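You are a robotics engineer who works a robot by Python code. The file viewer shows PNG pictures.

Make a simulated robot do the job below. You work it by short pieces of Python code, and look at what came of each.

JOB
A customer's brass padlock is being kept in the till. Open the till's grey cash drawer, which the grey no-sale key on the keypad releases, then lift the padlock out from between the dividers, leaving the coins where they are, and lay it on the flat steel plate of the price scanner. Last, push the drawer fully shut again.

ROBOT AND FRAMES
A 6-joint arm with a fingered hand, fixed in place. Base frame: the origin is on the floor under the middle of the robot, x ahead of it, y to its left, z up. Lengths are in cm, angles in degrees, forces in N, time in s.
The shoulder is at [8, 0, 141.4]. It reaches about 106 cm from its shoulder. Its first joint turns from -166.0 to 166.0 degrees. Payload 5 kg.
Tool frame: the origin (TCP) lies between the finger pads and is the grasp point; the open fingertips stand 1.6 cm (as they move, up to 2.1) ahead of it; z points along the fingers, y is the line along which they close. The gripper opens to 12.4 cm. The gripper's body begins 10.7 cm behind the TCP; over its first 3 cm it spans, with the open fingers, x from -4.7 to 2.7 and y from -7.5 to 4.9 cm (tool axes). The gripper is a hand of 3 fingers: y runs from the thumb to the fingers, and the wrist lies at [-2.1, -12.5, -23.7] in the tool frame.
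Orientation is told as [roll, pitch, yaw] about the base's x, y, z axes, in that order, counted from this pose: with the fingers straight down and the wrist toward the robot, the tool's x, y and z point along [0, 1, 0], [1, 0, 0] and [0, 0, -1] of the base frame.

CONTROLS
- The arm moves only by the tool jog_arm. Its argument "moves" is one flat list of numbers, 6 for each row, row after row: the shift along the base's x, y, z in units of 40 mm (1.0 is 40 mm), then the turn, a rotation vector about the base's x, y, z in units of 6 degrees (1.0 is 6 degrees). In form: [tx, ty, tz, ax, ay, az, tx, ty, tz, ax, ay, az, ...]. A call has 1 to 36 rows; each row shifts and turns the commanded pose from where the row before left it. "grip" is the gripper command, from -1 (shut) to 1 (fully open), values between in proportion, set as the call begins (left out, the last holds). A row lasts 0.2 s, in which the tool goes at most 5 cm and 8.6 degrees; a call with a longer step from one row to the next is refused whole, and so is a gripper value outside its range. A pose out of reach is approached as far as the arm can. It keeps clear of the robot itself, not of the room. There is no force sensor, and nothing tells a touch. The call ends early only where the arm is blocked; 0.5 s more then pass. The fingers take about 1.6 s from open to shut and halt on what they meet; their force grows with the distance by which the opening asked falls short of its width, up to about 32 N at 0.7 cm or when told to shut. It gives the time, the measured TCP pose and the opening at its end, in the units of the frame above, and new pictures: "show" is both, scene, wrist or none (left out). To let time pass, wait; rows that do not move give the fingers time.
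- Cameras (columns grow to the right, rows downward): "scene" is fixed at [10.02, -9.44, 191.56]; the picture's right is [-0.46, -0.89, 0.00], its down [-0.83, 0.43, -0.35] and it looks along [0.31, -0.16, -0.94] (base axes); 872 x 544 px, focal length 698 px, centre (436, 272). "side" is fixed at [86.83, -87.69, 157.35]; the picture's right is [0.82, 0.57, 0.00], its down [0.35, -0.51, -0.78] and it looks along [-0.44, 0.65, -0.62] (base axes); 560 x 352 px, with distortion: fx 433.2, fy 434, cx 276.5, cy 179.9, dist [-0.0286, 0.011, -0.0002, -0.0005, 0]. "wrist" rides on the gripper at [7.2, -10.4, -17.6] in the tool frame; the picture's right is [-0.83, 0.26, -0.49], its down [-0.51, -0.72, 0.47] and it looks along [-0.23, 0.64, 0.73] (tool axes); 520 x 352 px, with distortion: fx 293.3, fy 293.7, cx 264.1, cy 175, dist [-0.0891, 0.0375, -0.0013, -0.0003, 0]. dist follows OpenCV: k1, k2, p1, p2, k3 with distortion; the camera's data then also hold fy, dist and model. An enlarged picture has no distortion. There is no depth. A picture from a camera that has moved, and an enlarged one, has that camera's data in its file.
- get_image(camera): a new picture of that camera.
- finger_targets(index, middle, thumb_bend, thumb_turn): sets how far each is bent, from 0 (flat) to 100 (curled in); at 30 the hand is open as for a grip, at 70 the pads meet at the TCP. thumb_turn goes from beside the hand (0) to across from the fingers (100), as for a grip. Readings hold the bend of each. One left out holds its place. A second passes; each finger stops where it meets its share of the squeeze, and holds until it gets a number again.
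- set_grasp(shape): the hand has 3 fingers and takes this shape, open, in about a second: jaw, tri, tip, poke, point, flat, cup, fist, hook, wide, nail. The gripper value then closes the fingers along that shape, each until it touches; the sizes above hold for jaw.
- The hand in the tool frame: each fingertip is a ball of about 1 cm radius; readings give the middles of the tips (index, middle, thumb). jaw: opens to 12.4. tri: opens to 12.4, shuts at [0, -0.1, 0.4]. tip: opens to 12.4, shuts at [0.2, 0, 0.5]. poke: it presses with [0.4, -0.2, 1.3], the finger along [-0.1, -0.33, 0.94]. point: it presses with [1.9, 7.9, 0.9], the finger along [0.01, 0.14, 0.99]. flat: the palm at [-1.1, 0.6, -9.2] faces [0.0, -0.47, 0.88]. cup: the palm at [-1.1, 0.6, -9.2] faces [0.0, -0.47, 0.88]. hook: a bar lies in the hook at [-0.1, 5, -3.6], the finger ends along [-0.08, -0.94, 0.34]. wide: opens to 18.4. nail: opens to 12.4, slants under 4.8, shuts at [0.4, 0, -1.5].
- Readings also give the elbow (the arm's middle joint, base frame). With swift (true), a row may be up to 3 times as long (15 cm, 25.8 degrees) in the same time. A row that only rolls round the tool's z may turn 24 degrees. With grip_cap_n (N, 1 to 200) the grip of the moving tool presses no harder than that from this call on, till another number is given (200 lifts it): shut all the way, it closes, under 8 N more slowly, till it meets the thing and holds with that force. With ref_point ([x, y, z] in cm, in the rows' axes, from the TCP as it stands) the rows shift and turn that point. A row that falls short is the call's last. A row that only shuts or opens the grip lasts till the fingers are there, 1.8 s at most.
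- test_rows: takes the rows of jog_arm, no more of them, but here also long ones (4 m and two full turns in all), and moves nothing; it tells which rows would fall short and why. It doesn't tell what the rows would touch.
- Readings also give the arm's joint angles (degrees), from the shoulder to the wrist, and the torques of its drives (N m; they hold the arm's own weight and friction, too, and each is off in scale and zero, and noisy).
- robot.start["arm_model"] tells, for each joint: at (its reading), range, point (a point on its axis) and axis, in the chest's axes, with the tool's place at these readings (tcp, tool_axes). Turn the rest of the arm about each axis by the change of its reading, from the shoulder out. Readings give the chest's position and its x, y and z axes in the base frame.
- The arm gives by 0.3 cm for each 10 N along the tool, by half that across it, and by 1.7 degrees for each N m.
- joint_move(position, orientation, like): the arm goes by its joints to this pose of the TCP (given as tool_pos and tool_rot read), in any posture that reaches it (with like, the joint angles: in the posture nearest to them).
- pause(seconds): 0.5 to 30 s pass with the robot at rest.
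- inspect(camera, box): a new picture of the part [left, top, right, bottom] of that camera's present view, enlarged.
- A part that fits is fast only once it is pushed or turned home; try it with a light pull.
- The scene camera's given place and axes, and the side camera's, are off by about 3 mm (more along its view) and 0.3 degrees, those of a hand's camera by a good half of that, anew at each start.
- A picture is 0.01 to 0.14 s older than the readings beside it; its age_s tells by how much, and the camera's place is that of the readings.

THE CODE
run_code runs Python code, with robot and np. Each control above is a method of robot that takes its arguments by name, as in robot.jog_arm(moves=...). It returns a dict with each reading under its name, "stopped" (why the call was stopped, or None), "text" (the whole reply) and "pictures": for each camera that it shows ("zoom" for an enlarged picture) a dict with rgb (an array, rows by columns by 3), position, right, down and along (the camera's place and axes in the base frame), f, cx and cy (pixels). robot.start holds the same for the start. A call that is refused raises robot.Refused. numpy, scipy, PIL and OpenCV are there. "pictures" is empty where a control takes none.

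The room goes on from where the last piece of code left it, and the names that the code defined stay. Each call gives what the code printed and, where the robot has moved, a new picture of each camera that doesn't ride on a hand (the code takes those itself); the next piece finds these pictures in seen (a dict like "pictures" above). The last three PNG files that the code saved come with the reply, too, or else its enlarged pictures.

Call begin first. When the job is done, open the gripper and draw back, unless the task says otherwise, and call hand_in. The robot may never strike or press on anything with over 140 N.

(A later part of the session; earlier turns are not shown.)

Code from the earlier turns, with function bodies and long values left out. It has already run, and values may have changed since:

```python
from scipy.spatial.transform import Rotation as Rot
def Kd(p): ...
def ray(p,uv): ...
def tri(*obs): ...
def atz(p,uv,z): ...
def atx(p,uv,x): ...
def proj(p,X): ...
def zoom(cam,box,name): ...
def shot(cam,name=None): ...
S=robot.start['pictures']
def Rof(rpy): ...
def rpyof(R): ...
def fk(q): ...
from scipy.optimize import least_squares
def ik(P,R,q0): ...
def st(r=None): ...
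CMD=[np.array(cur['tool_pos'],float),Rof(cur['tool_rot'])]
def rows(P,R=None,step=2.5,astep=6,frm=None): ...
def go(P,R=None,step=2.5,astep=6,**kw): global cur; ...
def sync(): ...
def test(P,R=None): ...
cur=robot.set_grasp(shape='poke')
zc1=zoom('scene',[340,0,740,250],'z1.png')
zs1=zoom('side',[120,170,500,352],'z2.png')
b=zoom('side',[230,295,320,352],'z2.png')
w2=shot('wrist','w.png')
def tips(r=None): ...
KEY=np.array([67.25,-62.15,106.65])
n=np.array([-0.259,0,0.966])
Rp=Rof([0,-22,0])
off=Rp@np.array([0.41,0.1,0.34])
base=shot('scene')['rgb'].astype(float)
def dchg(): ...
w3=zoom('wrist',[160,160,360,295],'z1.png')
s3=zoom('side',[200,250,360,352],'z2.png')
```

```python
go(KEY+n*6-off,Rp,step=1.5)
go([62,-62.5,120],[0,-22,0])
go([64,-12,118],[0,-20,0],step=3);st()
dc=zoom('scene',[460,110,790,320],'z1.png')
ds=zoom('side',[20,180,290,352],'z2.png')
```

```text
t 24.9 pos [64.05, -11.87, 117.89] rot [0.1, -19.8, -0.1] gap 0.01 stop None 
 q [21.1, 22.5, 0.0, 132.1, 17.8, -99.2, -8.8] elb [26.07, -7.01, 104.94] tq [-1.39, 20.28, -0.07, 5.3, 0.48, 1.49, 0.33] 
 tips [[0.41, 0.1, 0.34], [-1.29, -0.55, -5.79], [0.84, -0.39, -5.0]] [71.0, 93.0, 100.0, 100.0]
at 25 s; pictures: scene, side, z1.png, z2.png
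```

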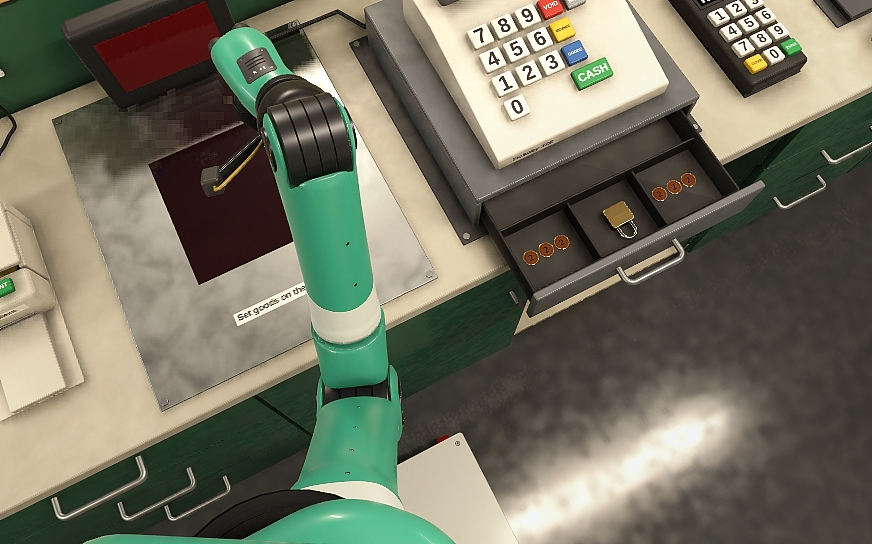

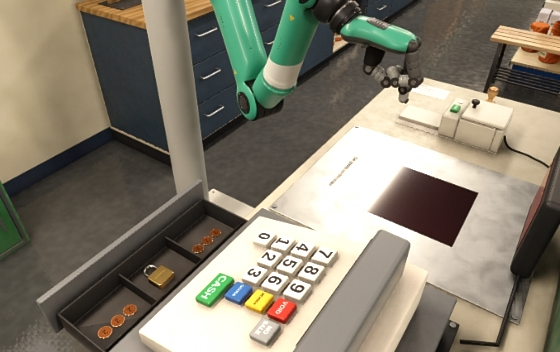

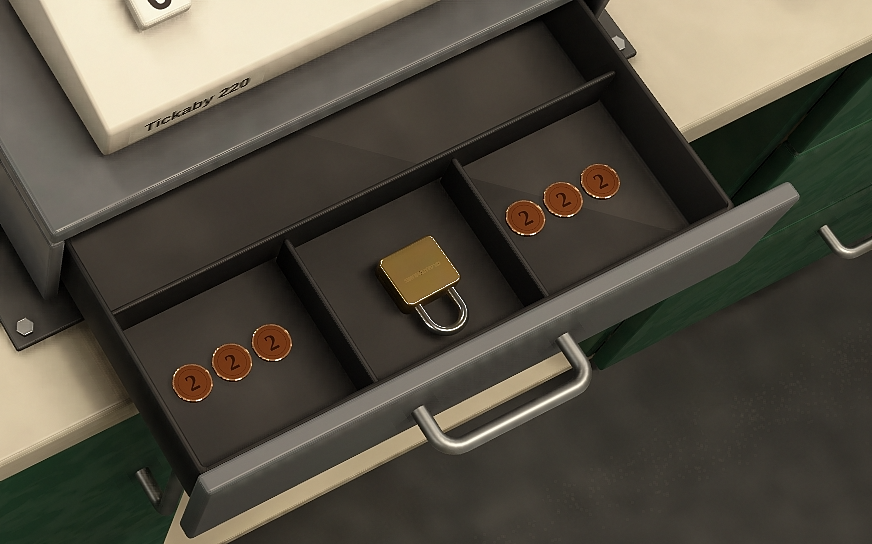

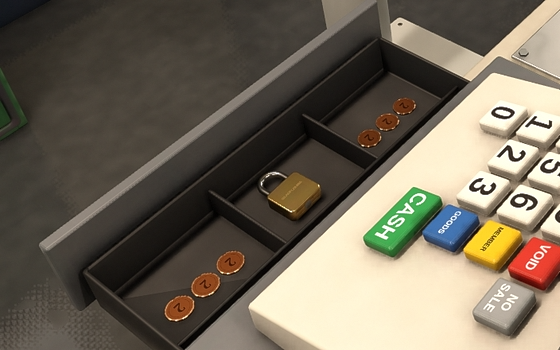

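```python
pc=zoom('scene',[555,165,695,255],'z1.png')
ps=zoom('side',[110,230,210,295],'z2.png')
for n_,a_,b_ in [('coinL1',(192,382),(404,106)),('coinL2',(231,361),(387,122)),('coinL3',(271,342),(369,138)),('coinR1',(525,217),(231,262)),('coinR2',(562,198),(206,285)),('coinR3',(600,180),(179,308)),
   ('divL front top',(373,382),(304,115)),('divR front top',(547,295),(210,191)),('lock',(419,270),(294,190)),('front top R',(795,190),(44,247)),('wall R front',(731,206),(86,269)),('wall L front',(201,470),(379,38))]:
    print(n_,tri((dc,a_),(ds,b_)))
```

```text
coinL1 (array([ 38.78, -40.81,  90.69]), [0.1, 0.1])
coinL2 (array([ 38.87, -43.58,  90.7 ]), [0.12, 0.12])
coinL3 (array([ 38.85, -46.34,  90.72]), [0.1, 0.1])
coinR1 (array([ 38.93, -64.47,  90.93]), [0.0, 0.0])
coinR2 (array([ 38.98, -67.26,  90.93]), [0.01, 0.01])
coinR3 (array([ 38.93, -70.04,  91.  ]), [0.01, 0.01])
divL front top (array([ 33.21, -49.38,  93.36]), [0.1, 0.1])
divR front top (array([ 33.25, -61.34,  93.57]), [0.01, 0.01])
lock (array([ 38.49, -56.16,  92.13]), [0.04, 0.04])
front top R (array([ 31.12, -74.8 ,  98.8 ]), [0.13, 0.13])
wall R front (array([ 32.74, -73.28,  95.35]), [0.07, 0.07])
wall L front (array([ 32.71, -37.34,  94.82]), [0.13, 0.13])
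at 25 s; pictures: z1.png, z2.png
```

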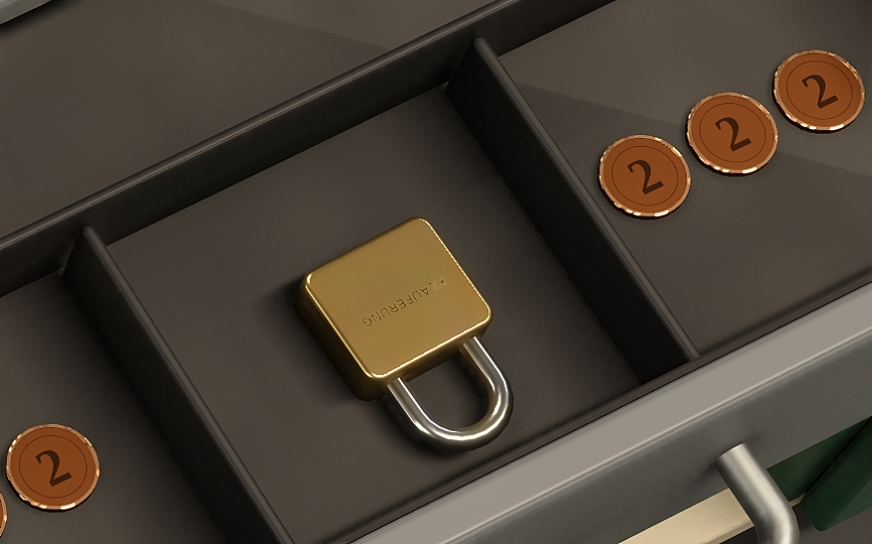

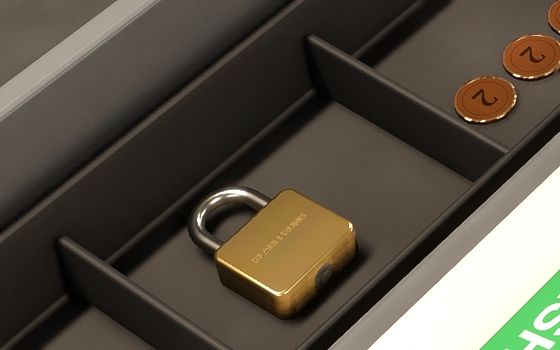

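```python
for n_,a_,b_ in [('backL',(301,278),(357,226)),('backR',(424,213),(283,302)),('frontR',(497,314),(212,256)),('frontL',(374,382),(286,185)),('text',(406,302),(280,238)),('divL back top',(88,229),(510,152))]:
    print(n_,tri((pc,a_),(ps,b_)), atz(pc,a_,92.05))
print('shackle',atz(pc,(467,445),91.5))
print('divR back',atz(pc,(479,41),93.5))
for sh in ['tip','nail','jaw']:
    cur=robot.set_grasp(shape=sh)
    for g in [0.2,0,-0.2,-0.4,-0.6]:
        cur=robot.jog_arm(moves=[0]*6,grip=g)
        print(sh,g,cur['finger_gap'],cur['fingertips'],cur['bend'])
        if g==-0.2: zoom('side',[320,10,450,120],f'z_{sh}.png')
```

```text
backL (array([ 40.13, -54.31,  92.01]), [0.03, 0.03]) [ 40.13 -54.26  92.05]
backR (array([ 40.32, -58.16,  91.93]), [0.02, 0.02]) [ 40.27 -58.12  92.05]
frontR (array([ 36.92, -58.23,  92.1 ]), [0.01, 0.01]) [ 36.94 -58.24  92.05]
frontL (array([ 36.71, -54.42,  92.08]), [0.07, 0.07]) [ 36.76 -54.37  92.05]
text (array([ 38.29, -56.31,  92.09]), [0.0, 0.0]) [ 38.31 -56.33  92.05]
divL back top (array([ 43.34, -49.5 ,  93.52]), [0.05, 0.05]) [ 43.87 -50.06  92.05]
shackle [ 34.31 -55.81  91.5 ]
divR back [ 43.4  -61.38  93.5 ]
tip 0.2 7.38 [[-0.04, 4.61, 0.57], [-1.29, -0.55, -5.79], [0.0, -4.75, 0.42]] [46.0, 93.0, 46.0, 100.0]
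tip 0 5.61 [[0.06, 3.63, 0.5], [-1.29, -0.55, -5.79], [0.01, -3.81, 0.44]] [52.0, 93.0, 51.0, 100.0]
tip -0.2 4.5 [[0.02, 3.33, 0.45], [-1.31, -0.41, -5.74], [-0.06, -3.5, 0.36]] [54.0, 93.0, 56.0, 100.0]
tip -0.4 3.34 [[0.24, 2.37, 0.44], [-1.31, -0.41, -5.79], [0.04, -2.56, 0.32]] [60.0, 93.0, 60.0, 100.0]
tip -0.6 2.18 [[0.13, 2.12, 0.47], [-1.25, -0.42, -5.65], [0.03, -2.2, 0.38]] [61.0, 93.0, 63.0, 100.0]
nail 0.2 7.32 [[0.0, 4.73, 0.41], [-1.25, -0.42, -5.65], [-0.01, -4.84, 0.41]] [45.0, 93.0, 46.0, 100.0]
nail 0 6.32 [[0.28, 2.4, -0.4], [-1.25, -0.41, -6.13], [0.18, -2.52, -0.65]] [66.0, 95.0, 50.0, 100.0]
nail -0.2 4.63 [[0.37, 3.3, -1.42], [-1.34, -0.45, -5.82], [0.29, -3.29, -1.58]] [65.0, 93.0, 45.0, 100.0]
nail -0.4 3.59 [[0.46, 2.76, -1.37], [-1.33, -0.34, -5.76], [0.26, -2.94, -1.54]] [70.0, 93.0, 50.0, 100.0]
nail -0.6 2.59 [[0.49, 2.19, -1.52], [-1.33, -0.34, -5.76], [0.25, -2.31, -1.61]] [72.0, 93.0, 50.0, 100.0]
jaw 0.2 7.46 [[0.8, 4.7, 0.52], [-1.54, 4.7, 0.52], [0.03, -4.64, 0.41]] [46.0, 46.0, 46.0, 100.0]
jaw 0 6.09 [[0.8, 4.03, 0.49], [-1.62, 4.02, 0.51], [0.04, -4.11, 0.38]] [50.0, 50.0, 50.0, 100.0]
jaw -0.2 4.97 [[0.94, 3.44, 0.51], [-1.49, 3.39, 0.5], [0.07, -3.57, 0.21]] [54.0, 54.0, 53.0, 100.0]
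jaw -0.4 3.92 [[0.82, 2.76, 0.53], [-1.66, 2.85, 0.58], [-0.01, -2.91, 0.29]] [59.0, 58.0, 57.0, 100.0]
jaw -0.6 2.47 [[0.86, 2.13, 0.49], [-1.56, 2.19, 0.53], [0.01, -2.22, 0.24]] [63.0, 62.0, 62.0, 100.0]
at 46 s; pictures: scene, side, z_tip.png, z_nail.png, z_jaw.png
```

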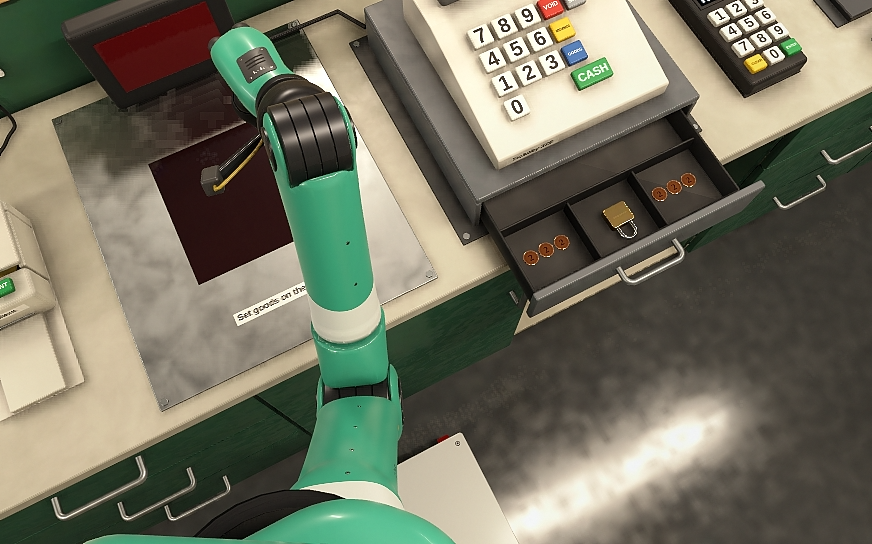

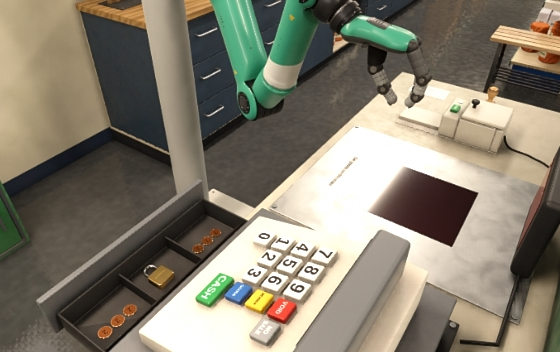

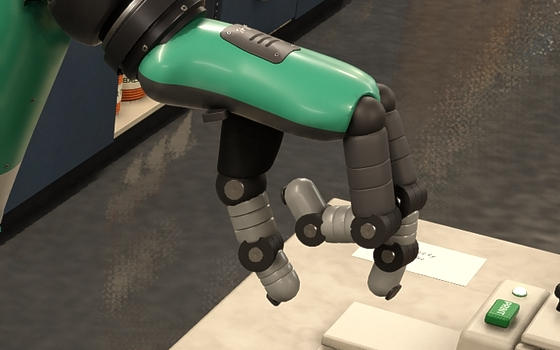

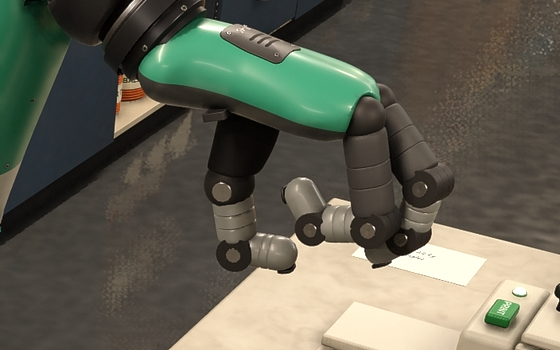

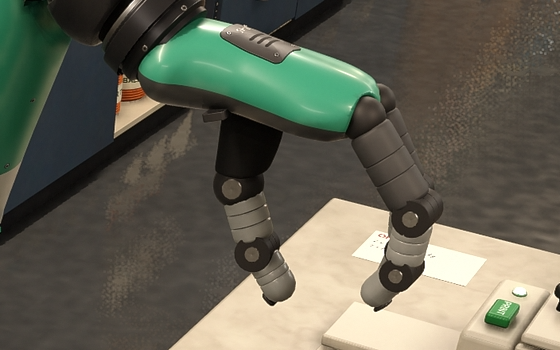

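```python
cur=robot.jog_arm(moves=[0]*6,grip=0.2)
cur=robot.jog_arm(moves=[0]*18,grip=-0.2)
st()
fz=zoom('side',[360,45,450,115],'z1.png')
print(fz['rgb'].shape,proj(fz,tips()))
for P,r in [([38.5,-56.3,92],[0,0,-88]),([38.5,-56.3,92],[0,0,92]),([38.5,-56.3,108],[0,0,-88]),([38.5,-56.3,108],[0,0,92]),([55,-15,91],[0,0,-88]),([55,-15,108],[0,0,-88]),([55,-15,91],[0,0,0]),([55,-15,108],[0,0,0])]:
    q,e=ik(np.array(P),Rof(r),cur['joint angles']);print(P,r,q,round(e,2),'elb',fk(q)[2][3],'wr',fk(q)[2][5])
```

```text
t 48.7 pos [64.06, -11.9, 118.17] rot [0.1, -19.8, -0.1] gap 4.89 stop None 
 q [21.1, 22.6, 0.0, 132.0, 17.9, -99.3, -8.8] elb [26.19, -7.09, 104.55] tq [-1.84, 20.12, 0.14, 5.37, 0.41, 1.62, 0.31] 
 tips [[0.79, 3.37, 0.53], [-1.6, 3.45, 0.52], [-0.03, -3.49, 0.31]] [54.0, 54.0, 54.0, 100.0]
(350, 560, 3) [[355.67 256.8 ]
 [335.29 281.19]
 [178.76 269.05]]
[38.5, -56.3, 92] [0, 0, -88] [ 57.51  18.72   0.    96.88 -17.92 -82.95  27.46] 0.0 elb [ 17.17 -14.47 103.42] wr [ 35.93 -43.91 115.75]
[38.5, -56.3, 92] [0, 0, 92] [  64.29   65.97    0.     11.59   14.96 -109.88 -155.29] 1.27 elb [ 25.15 -35.68 128.18] wr [ 40.38 -67.29 116.38]
[38.5, -56.3, 108] [0, 0, -88] [  57.51   29.82    0.    107.41  -18.31 -103.54   20.76] 0.0 elb [ 20.93 -20.38 107.42] wr [ 35.93 -43.91 131.75]
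[38.5, -56.3, 108] [0, 0, 92] [  64.04   81.08    0.      2.     15.86 -115.   -152.52] 2.84 elb [ 26.22 -37.49 138.94] wr [ 42.01 -69.91 130.57]
[55, -15, 91] [0, 0, -88] [   3.26    8.6     0.    109.33  -39.33 -108.98   68.5 ] 0.0 elb [ 18.11  -0.66 101.02] wr [ 52.43  -2.61 114.75]
[55, -15, 108] [0, 0, -88] [   3.27   15.16    0.    123.21  -46.62 -115.     52.81] 5.82 elb [ 22.65  -0.92 102.44] wr [ 50.02  -2.47 127.31]
[55, -15, 91] [0, 0, 0] [ 26.31   0.81   0.   118.78  15.51 -85.72 -22.74] 0.0 elb [ 12.08  -2.09 100.02] wr [ 42.52 -17.14 114.75]
[55, -15, 108] [0, 0, 0] [  26.31   16.37    0.    131.34   16.82 -112.76  -14.88] 0.0 elb [ 21.89  -6.95 102.76] wr [ 42.52 -17.14 131.75]
at 49 s; pictures: scene, side, z1.png
```

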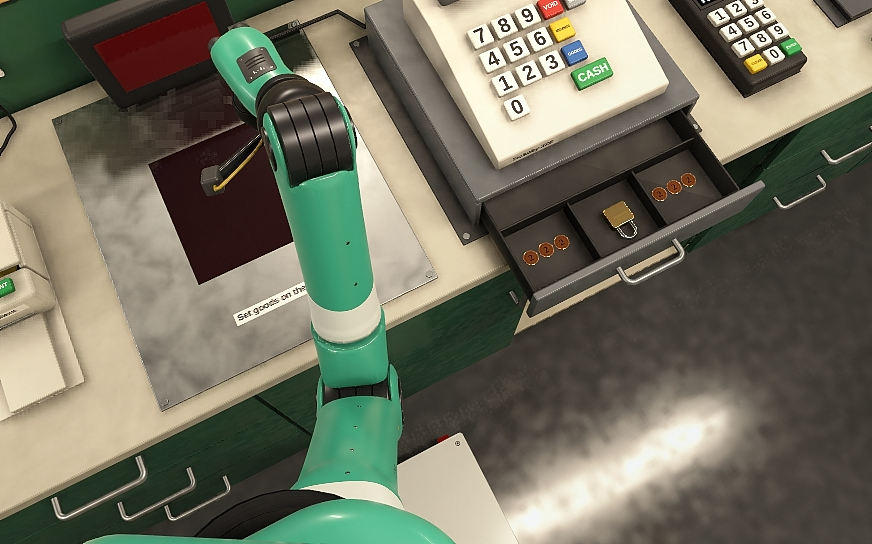

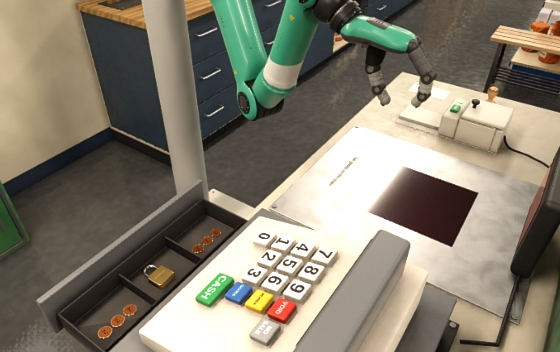

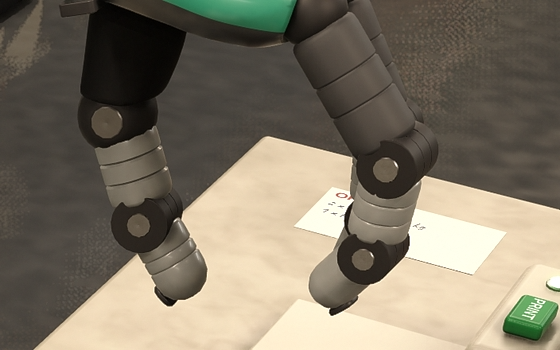

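```python
def intool(p,uv,xt,r=None):
    r=r or cur;R=Rof(r['tool_rot']);P=np.array(r['tool_pos'])
    o,v=ray(p,uv);o=R.T@(o-P);v=R.T@v
    return o+v*(xt-o[0])/v[0]
for nm,uv,xt in [('mid tip',(331,287),-1.6),('mid dip',(363,259),-2.6),('mid dip edge',(388,259),-2.6),('mid pip',(386,169),-2.7),('pip edge',(414,169),-2.7),('nail',(332,315),-1.6),('th tip',(182,275),0),('th ip',(139,225),-1.1),('th edge',(112,225),-1.1),('th mp',(107,122),-1.2),('th nail',(168,306),0)]:
    print(nm,intool(fz,uv,xt))
```

```text
mid tip [-1.6   3.25  0.74]
mid dip [-2.6   5.02 -0.69]
mid dip edge [-2.6   5.93 -0.64]
mid pip [-2.7   6.33 -4.05]
pip edge [-2.7   7.31 -3.97]
nail [-1.6   3.13  1.87]
th tip [ 0.   -3.42  0.58]
th ip [-1.1  -4.28 -2.04]
th edge [-1.1  -5.43 -2.12]
th mp [-1.2  -4.75 -6.32]
th nail [ 0.   -4.26  1.87]
at 49 s; pictures: none, as the robot has not moved
```

```python
cur=robot.set_grasp(shape='tip')
cur=robot.jog_arm(moves=[0]*24,grip=-0.15)
go([62,-14,116],[0,-20,-35])
st()
fz=zoom('side',[330,40,450,140],'z1.png')
print(fz['rgb'].shape,proj(fz,tips()))
fw=zoom('wrist',[180,110,400,330],'z2.png')
print(fw['rgb'].shape,proj(fw,tips()))
```

```text
t 53.5 pos [61.84, -13.95, 116.13] rot [0.4, -20.0, -35.4] gap 5.22 stop None 
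 q [6.8, 17.8, 0.0, 135.4, -23.6, -98.8, 12.9] elb [24.24, -1.98, 102.94] tq [-2.06, 18.28, -0.17, 5.45, -0.3, 1.7, 0.23] 
 tips [[0.06, 3.62, 0.46], [-1.35, -0.45, -5.58], [0.1, -3.71, 0.42]] [52.0, 93.0, 55.0, 100.0]
(350, 560, 3) [[299.09 250.8 ]
 [230.81 136.38]
 [227.71 232.73]]
(353, 520, 3) [[234.7  140.42]
 [322.34 176.41]
 [193.11 273.93]]
at 54 s; pictures: scene, side, z1.png, z2.png
```

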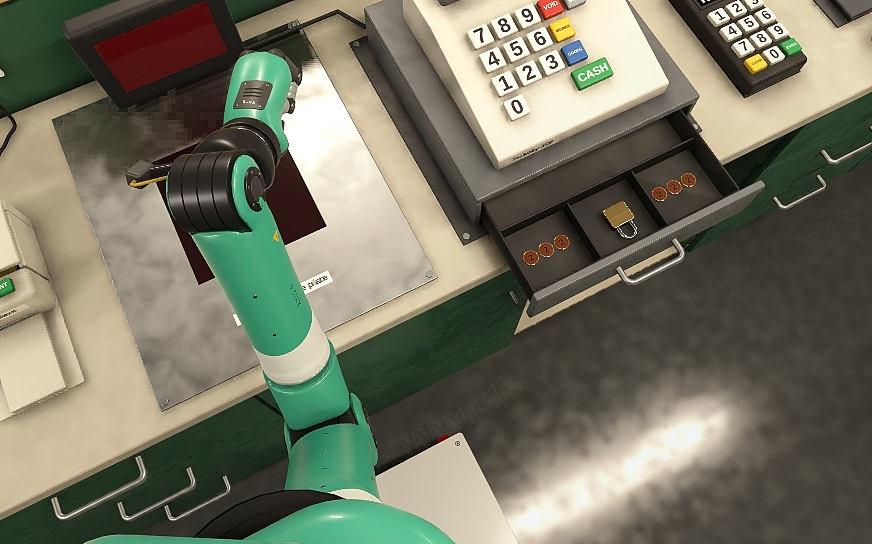

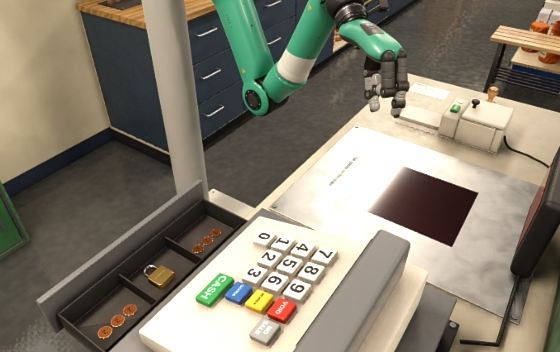

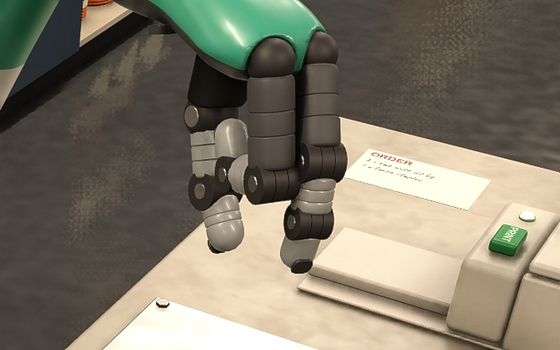

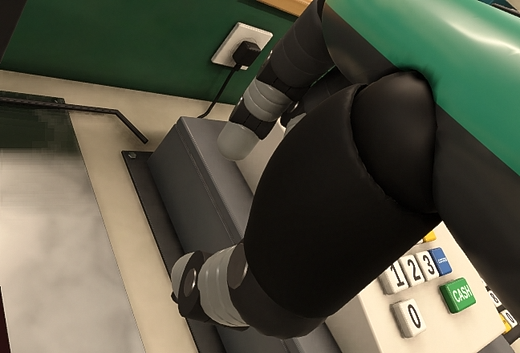

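```python
fz_a,cur_a=fz,cur
go([64,-14,116],[0,-20,25])
st()
fz=zoom('side',[350,35,470,135],'z1.png')
print(fz['rgb'].shape,proj(fz,tips()))
```

```text
t 56.2 pos [63.91, -14.07, 116.08] rot [0.0, -20.0, 25.0] gap 5.22 stop None 
 q [32.1, 26.3, 0.0, 119.5, 45.9, -101.3, -28.7] elb [26.54, -11.79, 105.97] tq [-2.28, 22.32, -0.01, 6.26, 0.93, 1.28, 0.32] 
 tips [[0.06, 3.62, 0.46], [-1.35, -0.45, -5.58], [0.1, -3.71, 0.42]] [52.0, 93.0, 55.0, 100.0]
(350, 560, 3) [[293.3  255.21]
 [197.15 187.28]
 [159.14 283.73]]
at 56 s; pictures: scene, side, z1.png
```

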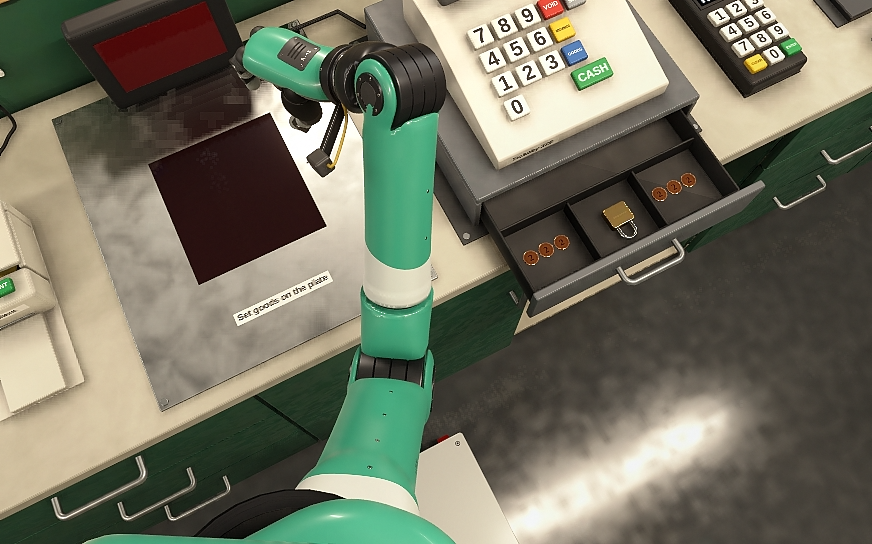

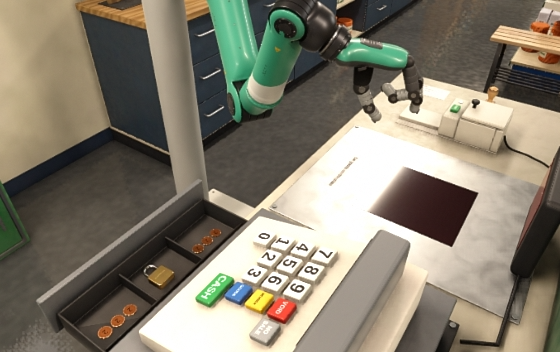

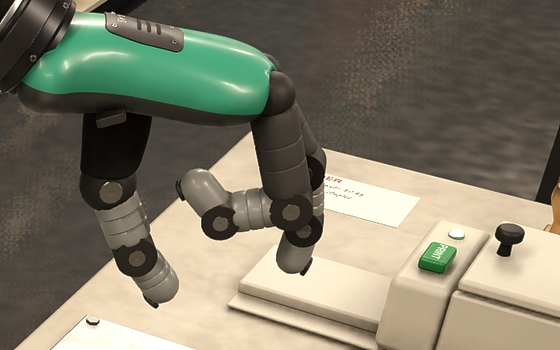

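```python
for nm,uv,xt in [('idx tip',(292,258),0.06),('idx dip',(304,231),-0.75),('dip edge',(323,228),0.5),('idx pip edge',(327,165),0.8),('mid pip',(291,212),-2.7),('mid dip',(217,222),-2.5),('th tip',(161,287),0.1),('th ip',(136,259),-1.0),('nail',(303,275),0)]:
    print(nm,intool(fz,uv,xt))
# two-view of index DIP cap in the tool frame
def tooltri(obs):
    A=np.zeros((3,3));b_=np.zeros(3)
    for p,uv,r in obs:
        R=Rof(r['tool_rot']);P=np.array(r['tool_pos']);o,v=ray(p,uv);o=R.T@(o-P);v=R.T@v
        M=np.eye(3)-np.outer(v,v);A+=M;b_+=M@o
    return np.linalg.solve(A,b_)
print(tooltri([(fz,(304,231),cur),(fz_a,(290,223),cur_a)]),tooltri([(fz,(292,258),cur),(fz_a,(300,252),cur_a)]),tooltri([(fz,(291,212),cur),(fz_a,(252,184),cur_a)]))
```

```text
idx tip [0.06 3.52 0.61]
idx dip [-0.75  4.39 -1.31]
dip edge [ 0.5   5.37 -0.55]
idx pip edge [ 0.8   6.12 -4.03]
mid pip [-2.7   3.93 -3.62]
mid dip [-2.5   0.21 -3.92]
th tip [ 0.1  -3.66  0.65]
th ip [-1.   -4.48 -2.04]
nail [0.   3.92 1.77]
[-0.92  4.38 -1.36] [0.14 3.53 0.6 ] [-2.84  3.93 -3.67]
at 56 s; pictures: none, as the robot has not moved
```

```python
test([55,-35,115],[0,-15,-35])
go([55,-35,115],[0,-15,-35])
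test([38.5,-55.8,110],[0,0,-88])
go([38.5,-55.8,110],[0,0,-88]);st()
wa=shot('wrist','w.png')
go([38.5,-55.8,102],[0,0,-88],step=2);st()
wb=shot('wrist','w2.png')
print(proj(wa,[38.5,-56.3,92]),proj(wb,[38.5,-56.3,92]))
```

```text
every row is in reach
fingertips at the last pose, as now bent (base frame): [[58.0, -37.0, 115.6], [52.8, -35.0, 120.5], [52.2, -33.0, 113.8]]
every row is in reach
fingertips at the last pose, as now bent (base frame): [[38.6, -59.4, 109.6], [37.2, -55.5, 115.7], [38.3, -52.1, 109.7]]
t 61.6 pos [38.42, -55.84, 109.82] rot [0.0, 0.5, -88.3] gap 5.22 stop None 
 q [57.3, 31.6, 0.0, 108.6, -18.8, -106.7, 20.2] elb [21.64, -21.06, 108.04] tq [-1.5, 25.16, -0.31, 7.04, -0.38, 1.06, 0.2] 
 tips [[0.06, 3.62, 0.46], [-1.35, -0.45, -5.58], [0.1, -3.71, 0.42]] [52.0, 93.0, 55.0, 100.0]
t 62.8 pos [38.46, -55.89, 102.17] rot [-0.2, 0.2, -88.3] gap 5.22 stop None 
 q [57.3, 25.0, 0.0, 105.0, -18.3, -96.9, 23.3] elb [19.59, -17.8, 105.33] tq [-1.79, 23.31, -0.12, 8.68, -0.33, 1.19, 0.27] 
 tips [[0.06, 3.62, 0.46], [-1.35, -0.45, -5.58], [0.1, -3.71, 0.42]] [52.0, 93.0, 55.0, 100.0]
[[192.15 277.54]] [[215.77 263.45]]
at 63 s; pictures: scene, side, w.png, w2.png
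```

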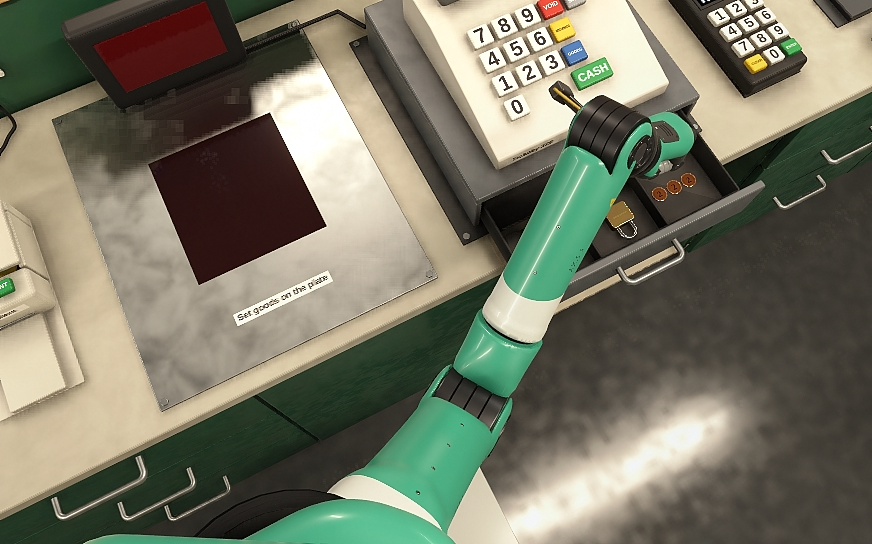

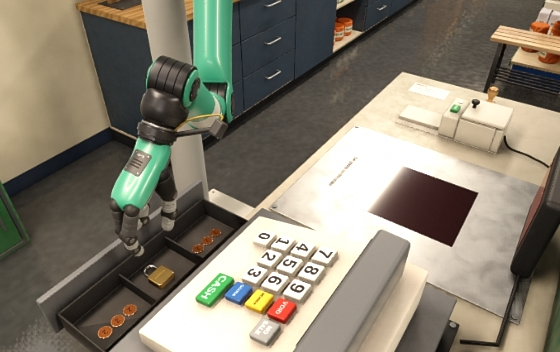

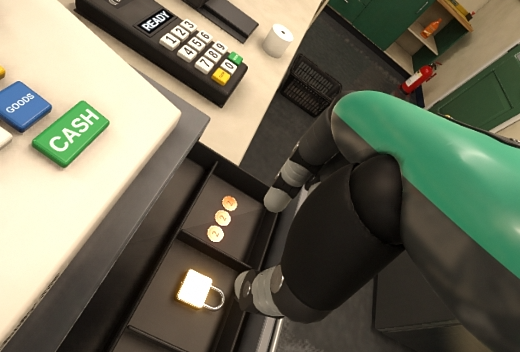

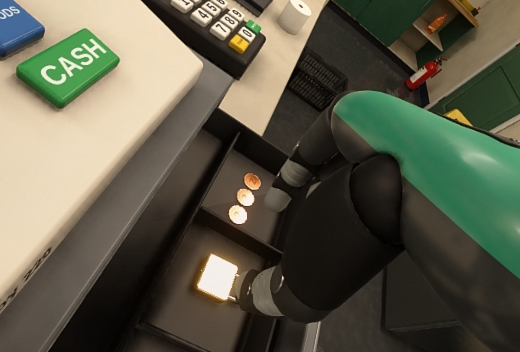

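```python
wz=zoom('wrist',[130,160,330,352],'z1.png')
print(wz['rgb'].shape)
sz=zoom('side',[90,190,230,310],'z2.png')
print(proj(sz,tips()))
print('lock',tri((wa,(195,289)),(wb,(218,277))),tri((wb,(218,277)),(ps,(285,241))),tri((wb,(218,277)),(pc,(398,297))))
for nm,a_,b_,c_,d_ in [('R1',(215,234),(238,214),(231,262),(525,217)),('R2',(223,218),(245,197),(206,285),(562,198)),('R3',(230,203),(252,182),(179,308),(600,180))]:
    print(nm,tri((wa,a_),(wb,b_)),tri((wb,b_),(ds,c_)),tri((wb,b_),(dc,d_)))
```

```text
(353, 520, 3)
[[217.04 177.34]
 [231.75  53.77]
 [305.08 103.32]]
lock (array([ 37.29, -55.72,  90.46]), [0.04, 0.04]) (array([ 37.42, -55.63,  90.67]), [0.05, 0.05]) (array([ 38.09, -55.01,  93.67]), [0.41, 0.41])
R1 (array([ 37.98, -63.54,  90.51]), [0.06, 0.06]) (array([ 37.9 , -64.05,  89.65]), [0.09, 0.09]) (array([ 38.44, -63.21,  92.1 ]), [0.55, 0.55])
R2 (array([ 37.69, -67.08,  89.29]), [0.08, 0.08]) (array([ 37.9 , -66.86,  89.56]), [0.07, 0.07]) (array([ 38.48, -66.  ,  91.88]), [0.63, 0.63])
R3 (array([ 37.46, -70.54,  88.42]), [0.02, 0.02]) (array([ 37.79, -69.66,  89.5 ]), [0.03, 0.03]) (array([ 38.42, -68.83,  91.65]), [0.72, 0.72])
at 63 s; pictures: z1.png, z2.png
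```

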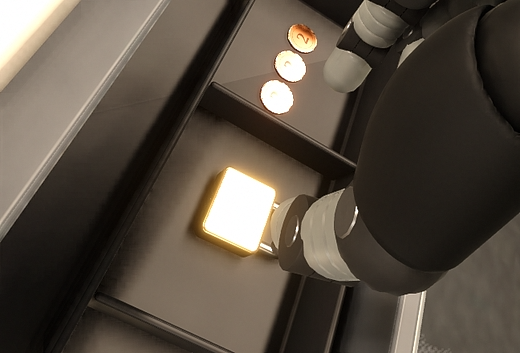

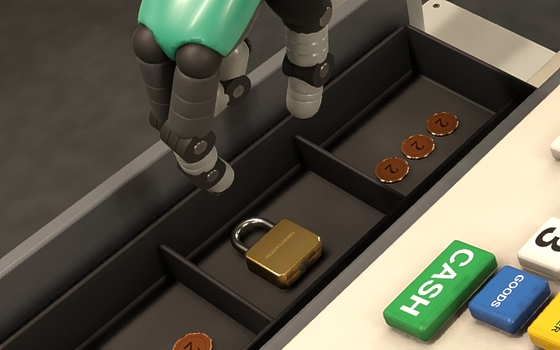

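```python
def blob(p,uv,rad,test):
    im=p['rgb'].astype(int);yy,xx=np.mgrid[:im.shape[0],:im.shape[1]]
    m=((xx-uv[0])**2+(yy-uv[1])**2<rad**2)&test(im)
    return xx[m].mean(),yy[m].mean()
OB={ # name: list of (cam type, pic, uv)
'k7':[('c',zc1,(305,78)),('s',zs1,(302,190)),('w',w2,(58,204))],
'k9':[('c',zc1,(408,33)),('s',zs1,(260,243)),('w',w2,(131,241))],
'k3':[('c',zc1,(462,133)),('s',zs1,(197,219)),('w',w2,(84,317))],
'void':[('c',zc1,(459,11)),('s',b,(322,79)),('w',w2,(166,260))],
'member':[('c',zc1,(486,62)),('s',zs1,(205,256)),('w',w2,(149,294)),('w',S['wrist'],(349,315))],
'goods':[('c',zc1,(511,112)),('s',zs1,(173,245)),('w',w2,(128,336)),('w',wa,(18,103))],
'cash':[('c',zc1,(550,156)),('s',zs1,(139,241)),('w',wa,(73,131)),('w',wb,(70,64))],
'ns':[('w',w2,(199,276)),('s',b,(217,217)),('w',S['wrist'],(383,293))],
'R1':[('w',wa,(215,234)),('w',wz,(277,97)),('s',ds,(231,262)),('c',dc,(525,217))],
'R2':[('w',wa,(223,218)),('w',wz,(290,66)),('s',ds,(206,285)),('c',dc,(562,198))],
'R3':[('w',wa,(230,203)),('w',wz,(303,38)),('s',ds,(179,308)),('c',dc,(600,180))],
'L1':[('c',dc,(192,382)),('s',ds,(404,106))],
'L3':[('c',dc,(271,342)),('s',ds,(369,138))],
'lock':[('w',wa,(195,289)),('w',wz,(239,209)),('s',ps,(285,241)),('c',pc,(398,297))],
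'divLback':[('w',wz,(95,298)),('s',ps,(510,152)),('c',pc,(88,229))],
'divRback':[('w',wz,(213,83)),('c',pc,(479,41))],
'divRfront':[('s',ps,(62,238)),('c',pc,(696,358))],
'divLfront':[('s',ps,(310,36)),('c',dc,(373,382))],
'screw':[('c',zc1,(37,95)),('s',zs1,(490,297))],
'pscrew':[('c',S['scene'],(166,402)),('s',zs1,(348,6))],
'pscrew1':[('c',seen['scene'],(429,273)),('s',zs1,(227,123))],
}
rb={'tool_pos':[63.91,-14.07,116.08],'tool_rot':[0,-20,25],'fingertips':cur['fingertips']}
FIX=[('s',sz,(218,178),tips()[0]),('s',sz,(304,102),tips()[2]),('s',fz,(292,258),tips(rb)[0]),('s',fz,(161,287),tips(rb)[2]),('s',fz_a,(300,252),tips(cur_a)[0]),('s',fz_a,(226,234),tips(cur_a)[2]),('w',wz,(343,73),tips()[0])]
def corr(p,x):
    B=np.array([p['right'],p['down'],p['along']]).T
    B2=B@Rot.from_rotvec(np.radians(x[3:6])).as_matrix()
    q=dict(p);q['position']=p['position']+B@x[:3];q['right'],q['down'],q['along']=B2.T
    return q
names=list(OB)
X0=np.array([tri(*[(p,uv) for t,p,uv in OB[k]])[0] for k in names])
ci={'c':0,'s':6,'w':12}
def res(x):
    out=[]
    for i,k in enumerate(names):
        X=x[18+3*i:21+3*i]
        for t,p,uv in OB[k]:
            q=corr(p,x[ci[t]:ci[t]+6]);d=np.linalg.norm(X-q['position'])
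            out+=list((proj(q,X)[0]-uv)*d/p['f']/(0.13 if t=='w' else 0.08))
    for t,p,uv,X in FIX:
        q=corr(p,x[ci[t]:ci[t]+6]);d=np.linalg.norm(X-q['position'])
        out+=list((proj(q,X)[0]-uv)*d/p['f']/0.15)
    out+=list(x[:18]/np.array([.3,.3,.6,.3,.3,.3]*2+[.17,.17,.3,.17,.17,.17]))
    return np.array(out)
sol=least_squares(res,np.r_[np.zeros(18),X0.ravel()],loss='soft_l1')
CAL=sol.x[:18];print(CAL.reshape(3,6),np.sqrt((sol.fun**2).mean()))
for i,k in enumerate(names): print(k,sol.x[18+3*i:21+3*i])
def C(p,t): return corr(p,CAL[ci[t]:ci[t]+6])
```

```text
[[ 0.05  0.2  -0.81 -0.62 -0.24  0.13]
 [ 0.16 -0.04 -0.02  0.01 -0.08 -0.02]
 [-0.01 -0.17  0.16 -0.02 -0.21  0.21]] 0.5709043894408725
k7 [ 67.29 -45.69 106.72]
k9 [ 67.32 -53.83 106.61]
k3 [ 59.49 -53.84 104.85]
void [ 67.29 -57.83 106.67]
member [ 63.34 -57.76 105.77]
goods [ 59.49 -57.82 104.75]
cash [ 55.69 -58.83 103.67]
ns [ 67.37 -61.92 106.6 ]
R1 [ 38.03 -64.02  89.72]
R2 [ 38.06 -66.85  89.7 ]
R3 [ 38.01 -69.68  89.75]
L1 [ 37.94 -40.05  89.64]
L3 [ 38.01 -45.66  89.64]
lock [ 37.65 -55.69  90.9 ]
divLback [ 42.57 -48.82  92.45]
divRback [ 42.61 -61.03  92.19]
divRfront [ 32.23 -60.84  92.51]
divLfront [ 32.25 -48.76  92.44]
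screw [ 87.91 -32.97  88.83]
pscrew [43.1  19.06 88.59]
pscrew1 [ 43.23 -24.85  88.66]
at 63 s; pictures: none, as the robot has not moved
```

```python
for n_,a_,b_ in [('backL',(301,278),(357,226)),('backR',(424,213),(283,302)),('frontR',(497,314),(212,256)),('frontL',(374,382),(286,185))]:
    print(n_,tri((C(pc,'c'),a_),(C(ps,'s'),b_)))
print('floor pts', tri((C(pc,'c'),(447,88)),(C(wz,'w'),(197,108))), tri((C(pc,'c'),(63,272)),(C(ps,'s'),(492,182))))
Rg=Rof([0,0,-88])
go([37.45,-55.15,95.5],Rg,step=1.5);st();print(tips())
wz2=zoom('wrist',[150,150,330,330],'z1.png')
sz2=zoom('side',[100,220,210,310],'z2.png')
cz2=zoom('scene',[560,160,700,255],'z3.png')
```

```text
backL (array([ 39.28, -53.72,  90.9 ]), [0.03, 0.03])
backR (array([ 39.46, -57.62,  90.79]), [0.07, 0.07])
frontR (array([ 36.03, -57.69,  90.98]), [0.03, 0.03])
frontL (array([ 35.82, -53.84,  90.98]), [0.02, 0.02])
floor pts (array([ 42.5 , -60.44,  90.  ]), [0.14, 0.14]) (array([ 42.06, -48.79,  90.52]), [0.51, 0.51])
t 64.4 pos [37.5, -54.9, 95.68] rot [-0.1, 0.1, -88.3] gap 5.22 stop None 
 q [57.5, 18.9, 0.0, 103.0, -18.0, -89.2, 25.6] elb [16.98, -14.37, 103.82] tq [-1.8, 22.32, -0.15, 9.18, -0.42, 1.01, 0.21] 
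 tips [[0.06, 3.62, 0.46], [-1.35, -0.45, -5.58], [0.1, -3.71, 0.42]] [52.0, 93.0, 55.0, 100.0]
[[ 37.67 -58.52  95.21]
 [ 36.15 -54.5  101.26]
 [ 37.49 -51.19  95.27]]
at 64 s; pictures: scene, side, z1.png, z2.png, z3.png
```

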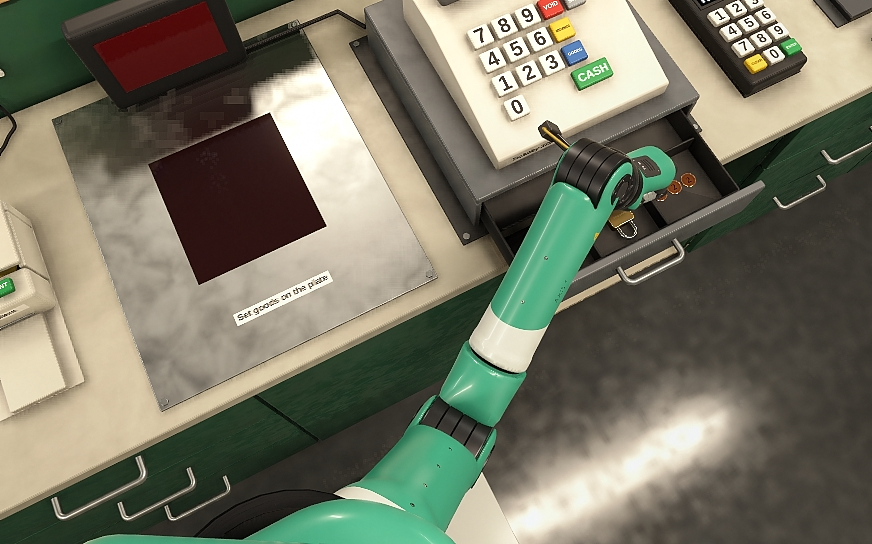

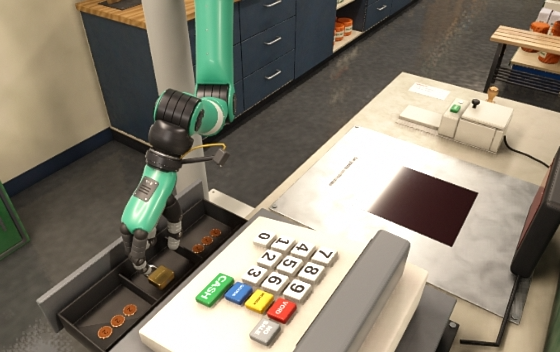

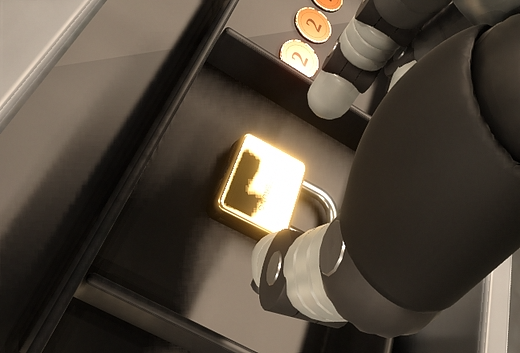

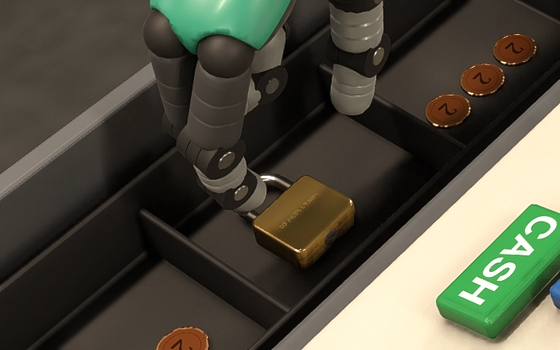

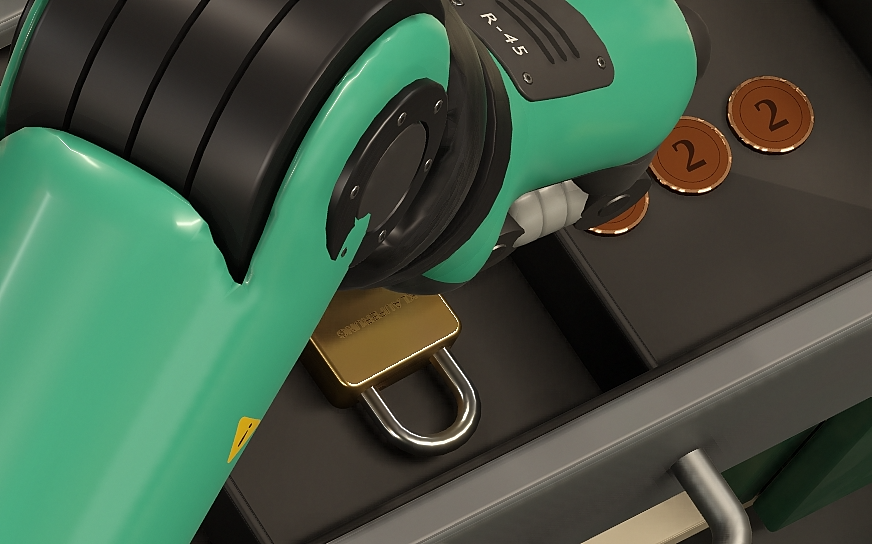

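```python
def servo(P,R=None,step=0.6,it=2,tol=0.1):
    P=np.array(P,float)
    go(P,R,step=step)
    for i in range(it):
        e=P-np.array(cur['tool_pos'])
        if np.abs(e).max()<tol: break
        go(CMD[0]+np.clip(e,-0.3,0.3),R,step=step)
    return cur
servo([37.25,-55.3,93.0],Rg);st();print(tips(),CMD[0])
go(CMD[0]+[0,0,-1.0],Rg,step=0.4);st();print(tips(),CMD[0])
wz2=zoom('wrist',[170,150,330,310],'z1.png')
sz2=zoom('side',[110,230,200,305],'z2.png')
```

```text
t 66.2 pos [37.19, -55.37, 93.09] rot [-0.1, 0.1, -88.3] gap 5.22 stop None 
 q [58.1, 17.6, 0.0, 100.4, -17.7, -85.4, 26.4] elb [16.83, -13.79, 102.93] tq [-1.64, 21.46, -0.14, 9.04, -0.39, 1.18, 0.29] 
 tips [[0.06, 3.62, 0.46], [-1.35, -0.45, -5.58], [0.1, -3.71, 0.42]] [52.0, 93.0, 55.0, 100.0]
[[ 37.36 -58.99  92.62]
 [ 35.84 -54.97  98.67]
 [ 37.18 -51.66  92.68]] [ 37.26 -55.43  92.85]
t 67.3 pos [37.4, -55.29, 91.82] rot [-0.2, 0.1, -88.3] gap 5.22 stop None 
 q [58.0, 17.1, 0.0, 99.3, -17.8, -83.8, 26.9] elb [16.34, -13.71, 102.98] tq [-1.41, 21.15, -0.01, 9.09, -0.32, 1.19, 0.21] 
 tips [[0.06, 3.62, 0.46], [-1.35, -0.45, -5.58], [0.1, -3.71, 0.42]] [52.0, 93.0, 55.0, 100.0]
[[ 37.57 -58.91  91.35]
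 [ 36.06 -54.89  97.41]
 [ 37.39 -51.58  91.41]] [ 37.26 -55.43  91.85]
at 67 s; pictures: scene, side, z1.png, z2.png
```

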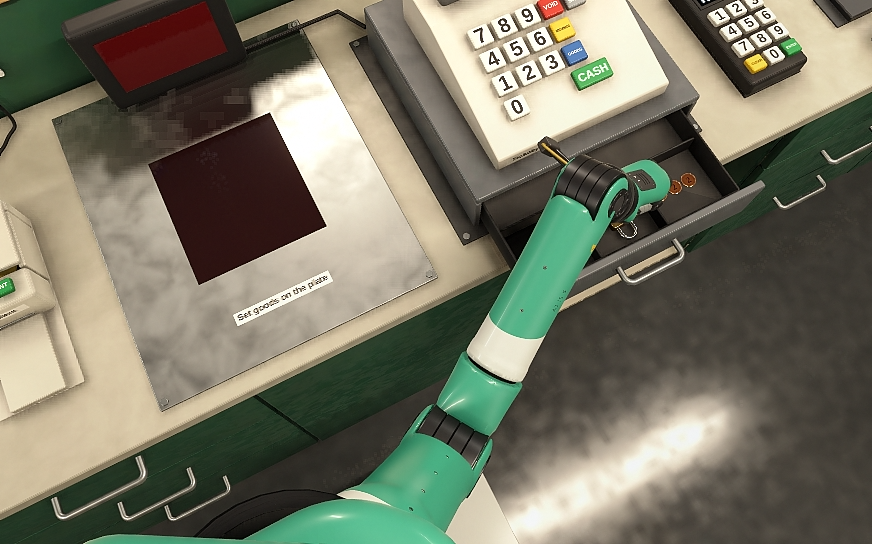

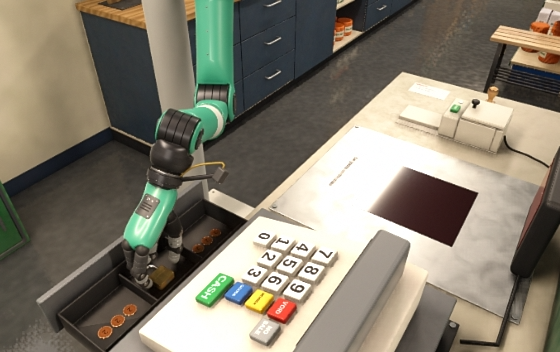

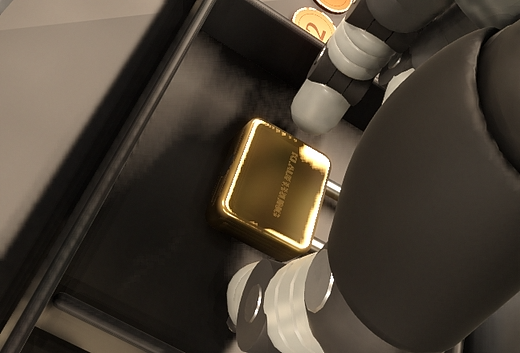

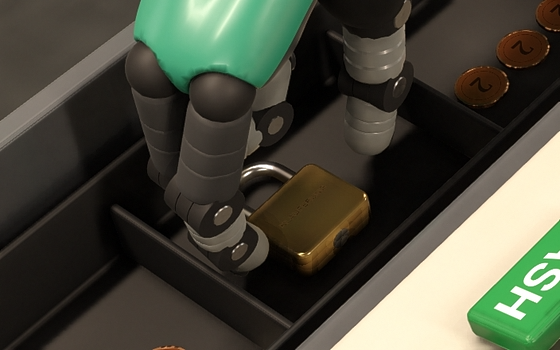

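```python
for n_,a_,b_ in [('backL',(219,210),(357,226)),('backR',(254,117),(283,302)),('frontR',(334,160),(212,256)),('frontL',(309,255),(286,185))]:
    print(n_,tri((C(wz2,'w'),a_),(C(ps,'s'),b_)))
go(CMD[0]+[-0.1,0.15,-0.4],Rg,step=0.25);st();print(tips(),CMD[0])
go(CMD[0]+[0,0.1,-0.35],Rg,step=0.25);st();print(tips(),CMD[0])
wz2=zoom('wrist',[170,150,330,310],'z1.png')
sz2=zoom('side',[110,230,200,305],'z2.png')
```

```text
backL (array([ 39.35, -53.78,  91.04]), [0.04, 0.04])
backR (array([ 39.49, -57.64,  90.91]), [0.1, 0.1])
frontR (array([ 36.04, -57.73,  91.1 ]), [0.08, 0.08])
frontL (array([ 35.87, -53.92,  91.12]), [0.03, 0.03])
t 67.9 pos [37.2, -55.33, 91.58] rot [-0.2, 0.1, -88.3] gap 5.22 stop None 
 q [58.0, 16.8, 0.0, 99.2, -17.8, -83.5, 27.1] elb [16.54, -13.49, 102.86] tq [-1.39, 21.27, 0.11, 9.55, -0.39, 1.13, 0.24] 
 tips [[0.06, 3.62, 0.46], [-1.35, -0.45, -5.58], [0.1, -3.71, 0.42]] [52.0, 93.0, 55.0, 100.0]
[[ 37.37 -58.95  91.11]
 [ 35.86 -54.93  97.17]
 [ 37.19 -51.62  91.17]] [ 37.16 -55.28  91.45]
t 68.6 pos [37.29, -55.12, 91.19] rot [-0.1, 0.1, -88.3] gap 5.22 stop None 
 q [58.0, 16.5, 0.0, 99.1, -17.9, -83.1, 27.2] elb [16.26, -12.91, 102.74] tq [-2.24, 22.02, -0.18, 9.14, -0.49, 1.14, 0.3] 
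 tips [[0.06, 3.62, 0.46], [-1.35, -0.45, -5.58], [0.1, -3.71, 0.42]] [52.0, 93.0, 55.0, 100.0]
[[ 37.46 -58.74  90.72]
 [ 35.94 -54.72  96.77]
 [ 37.28 -51.41  90.78]] [ 37.16 -55.18  91.1 ]
at 69 s; pictures: scene, side, z1.png, z2.png
```

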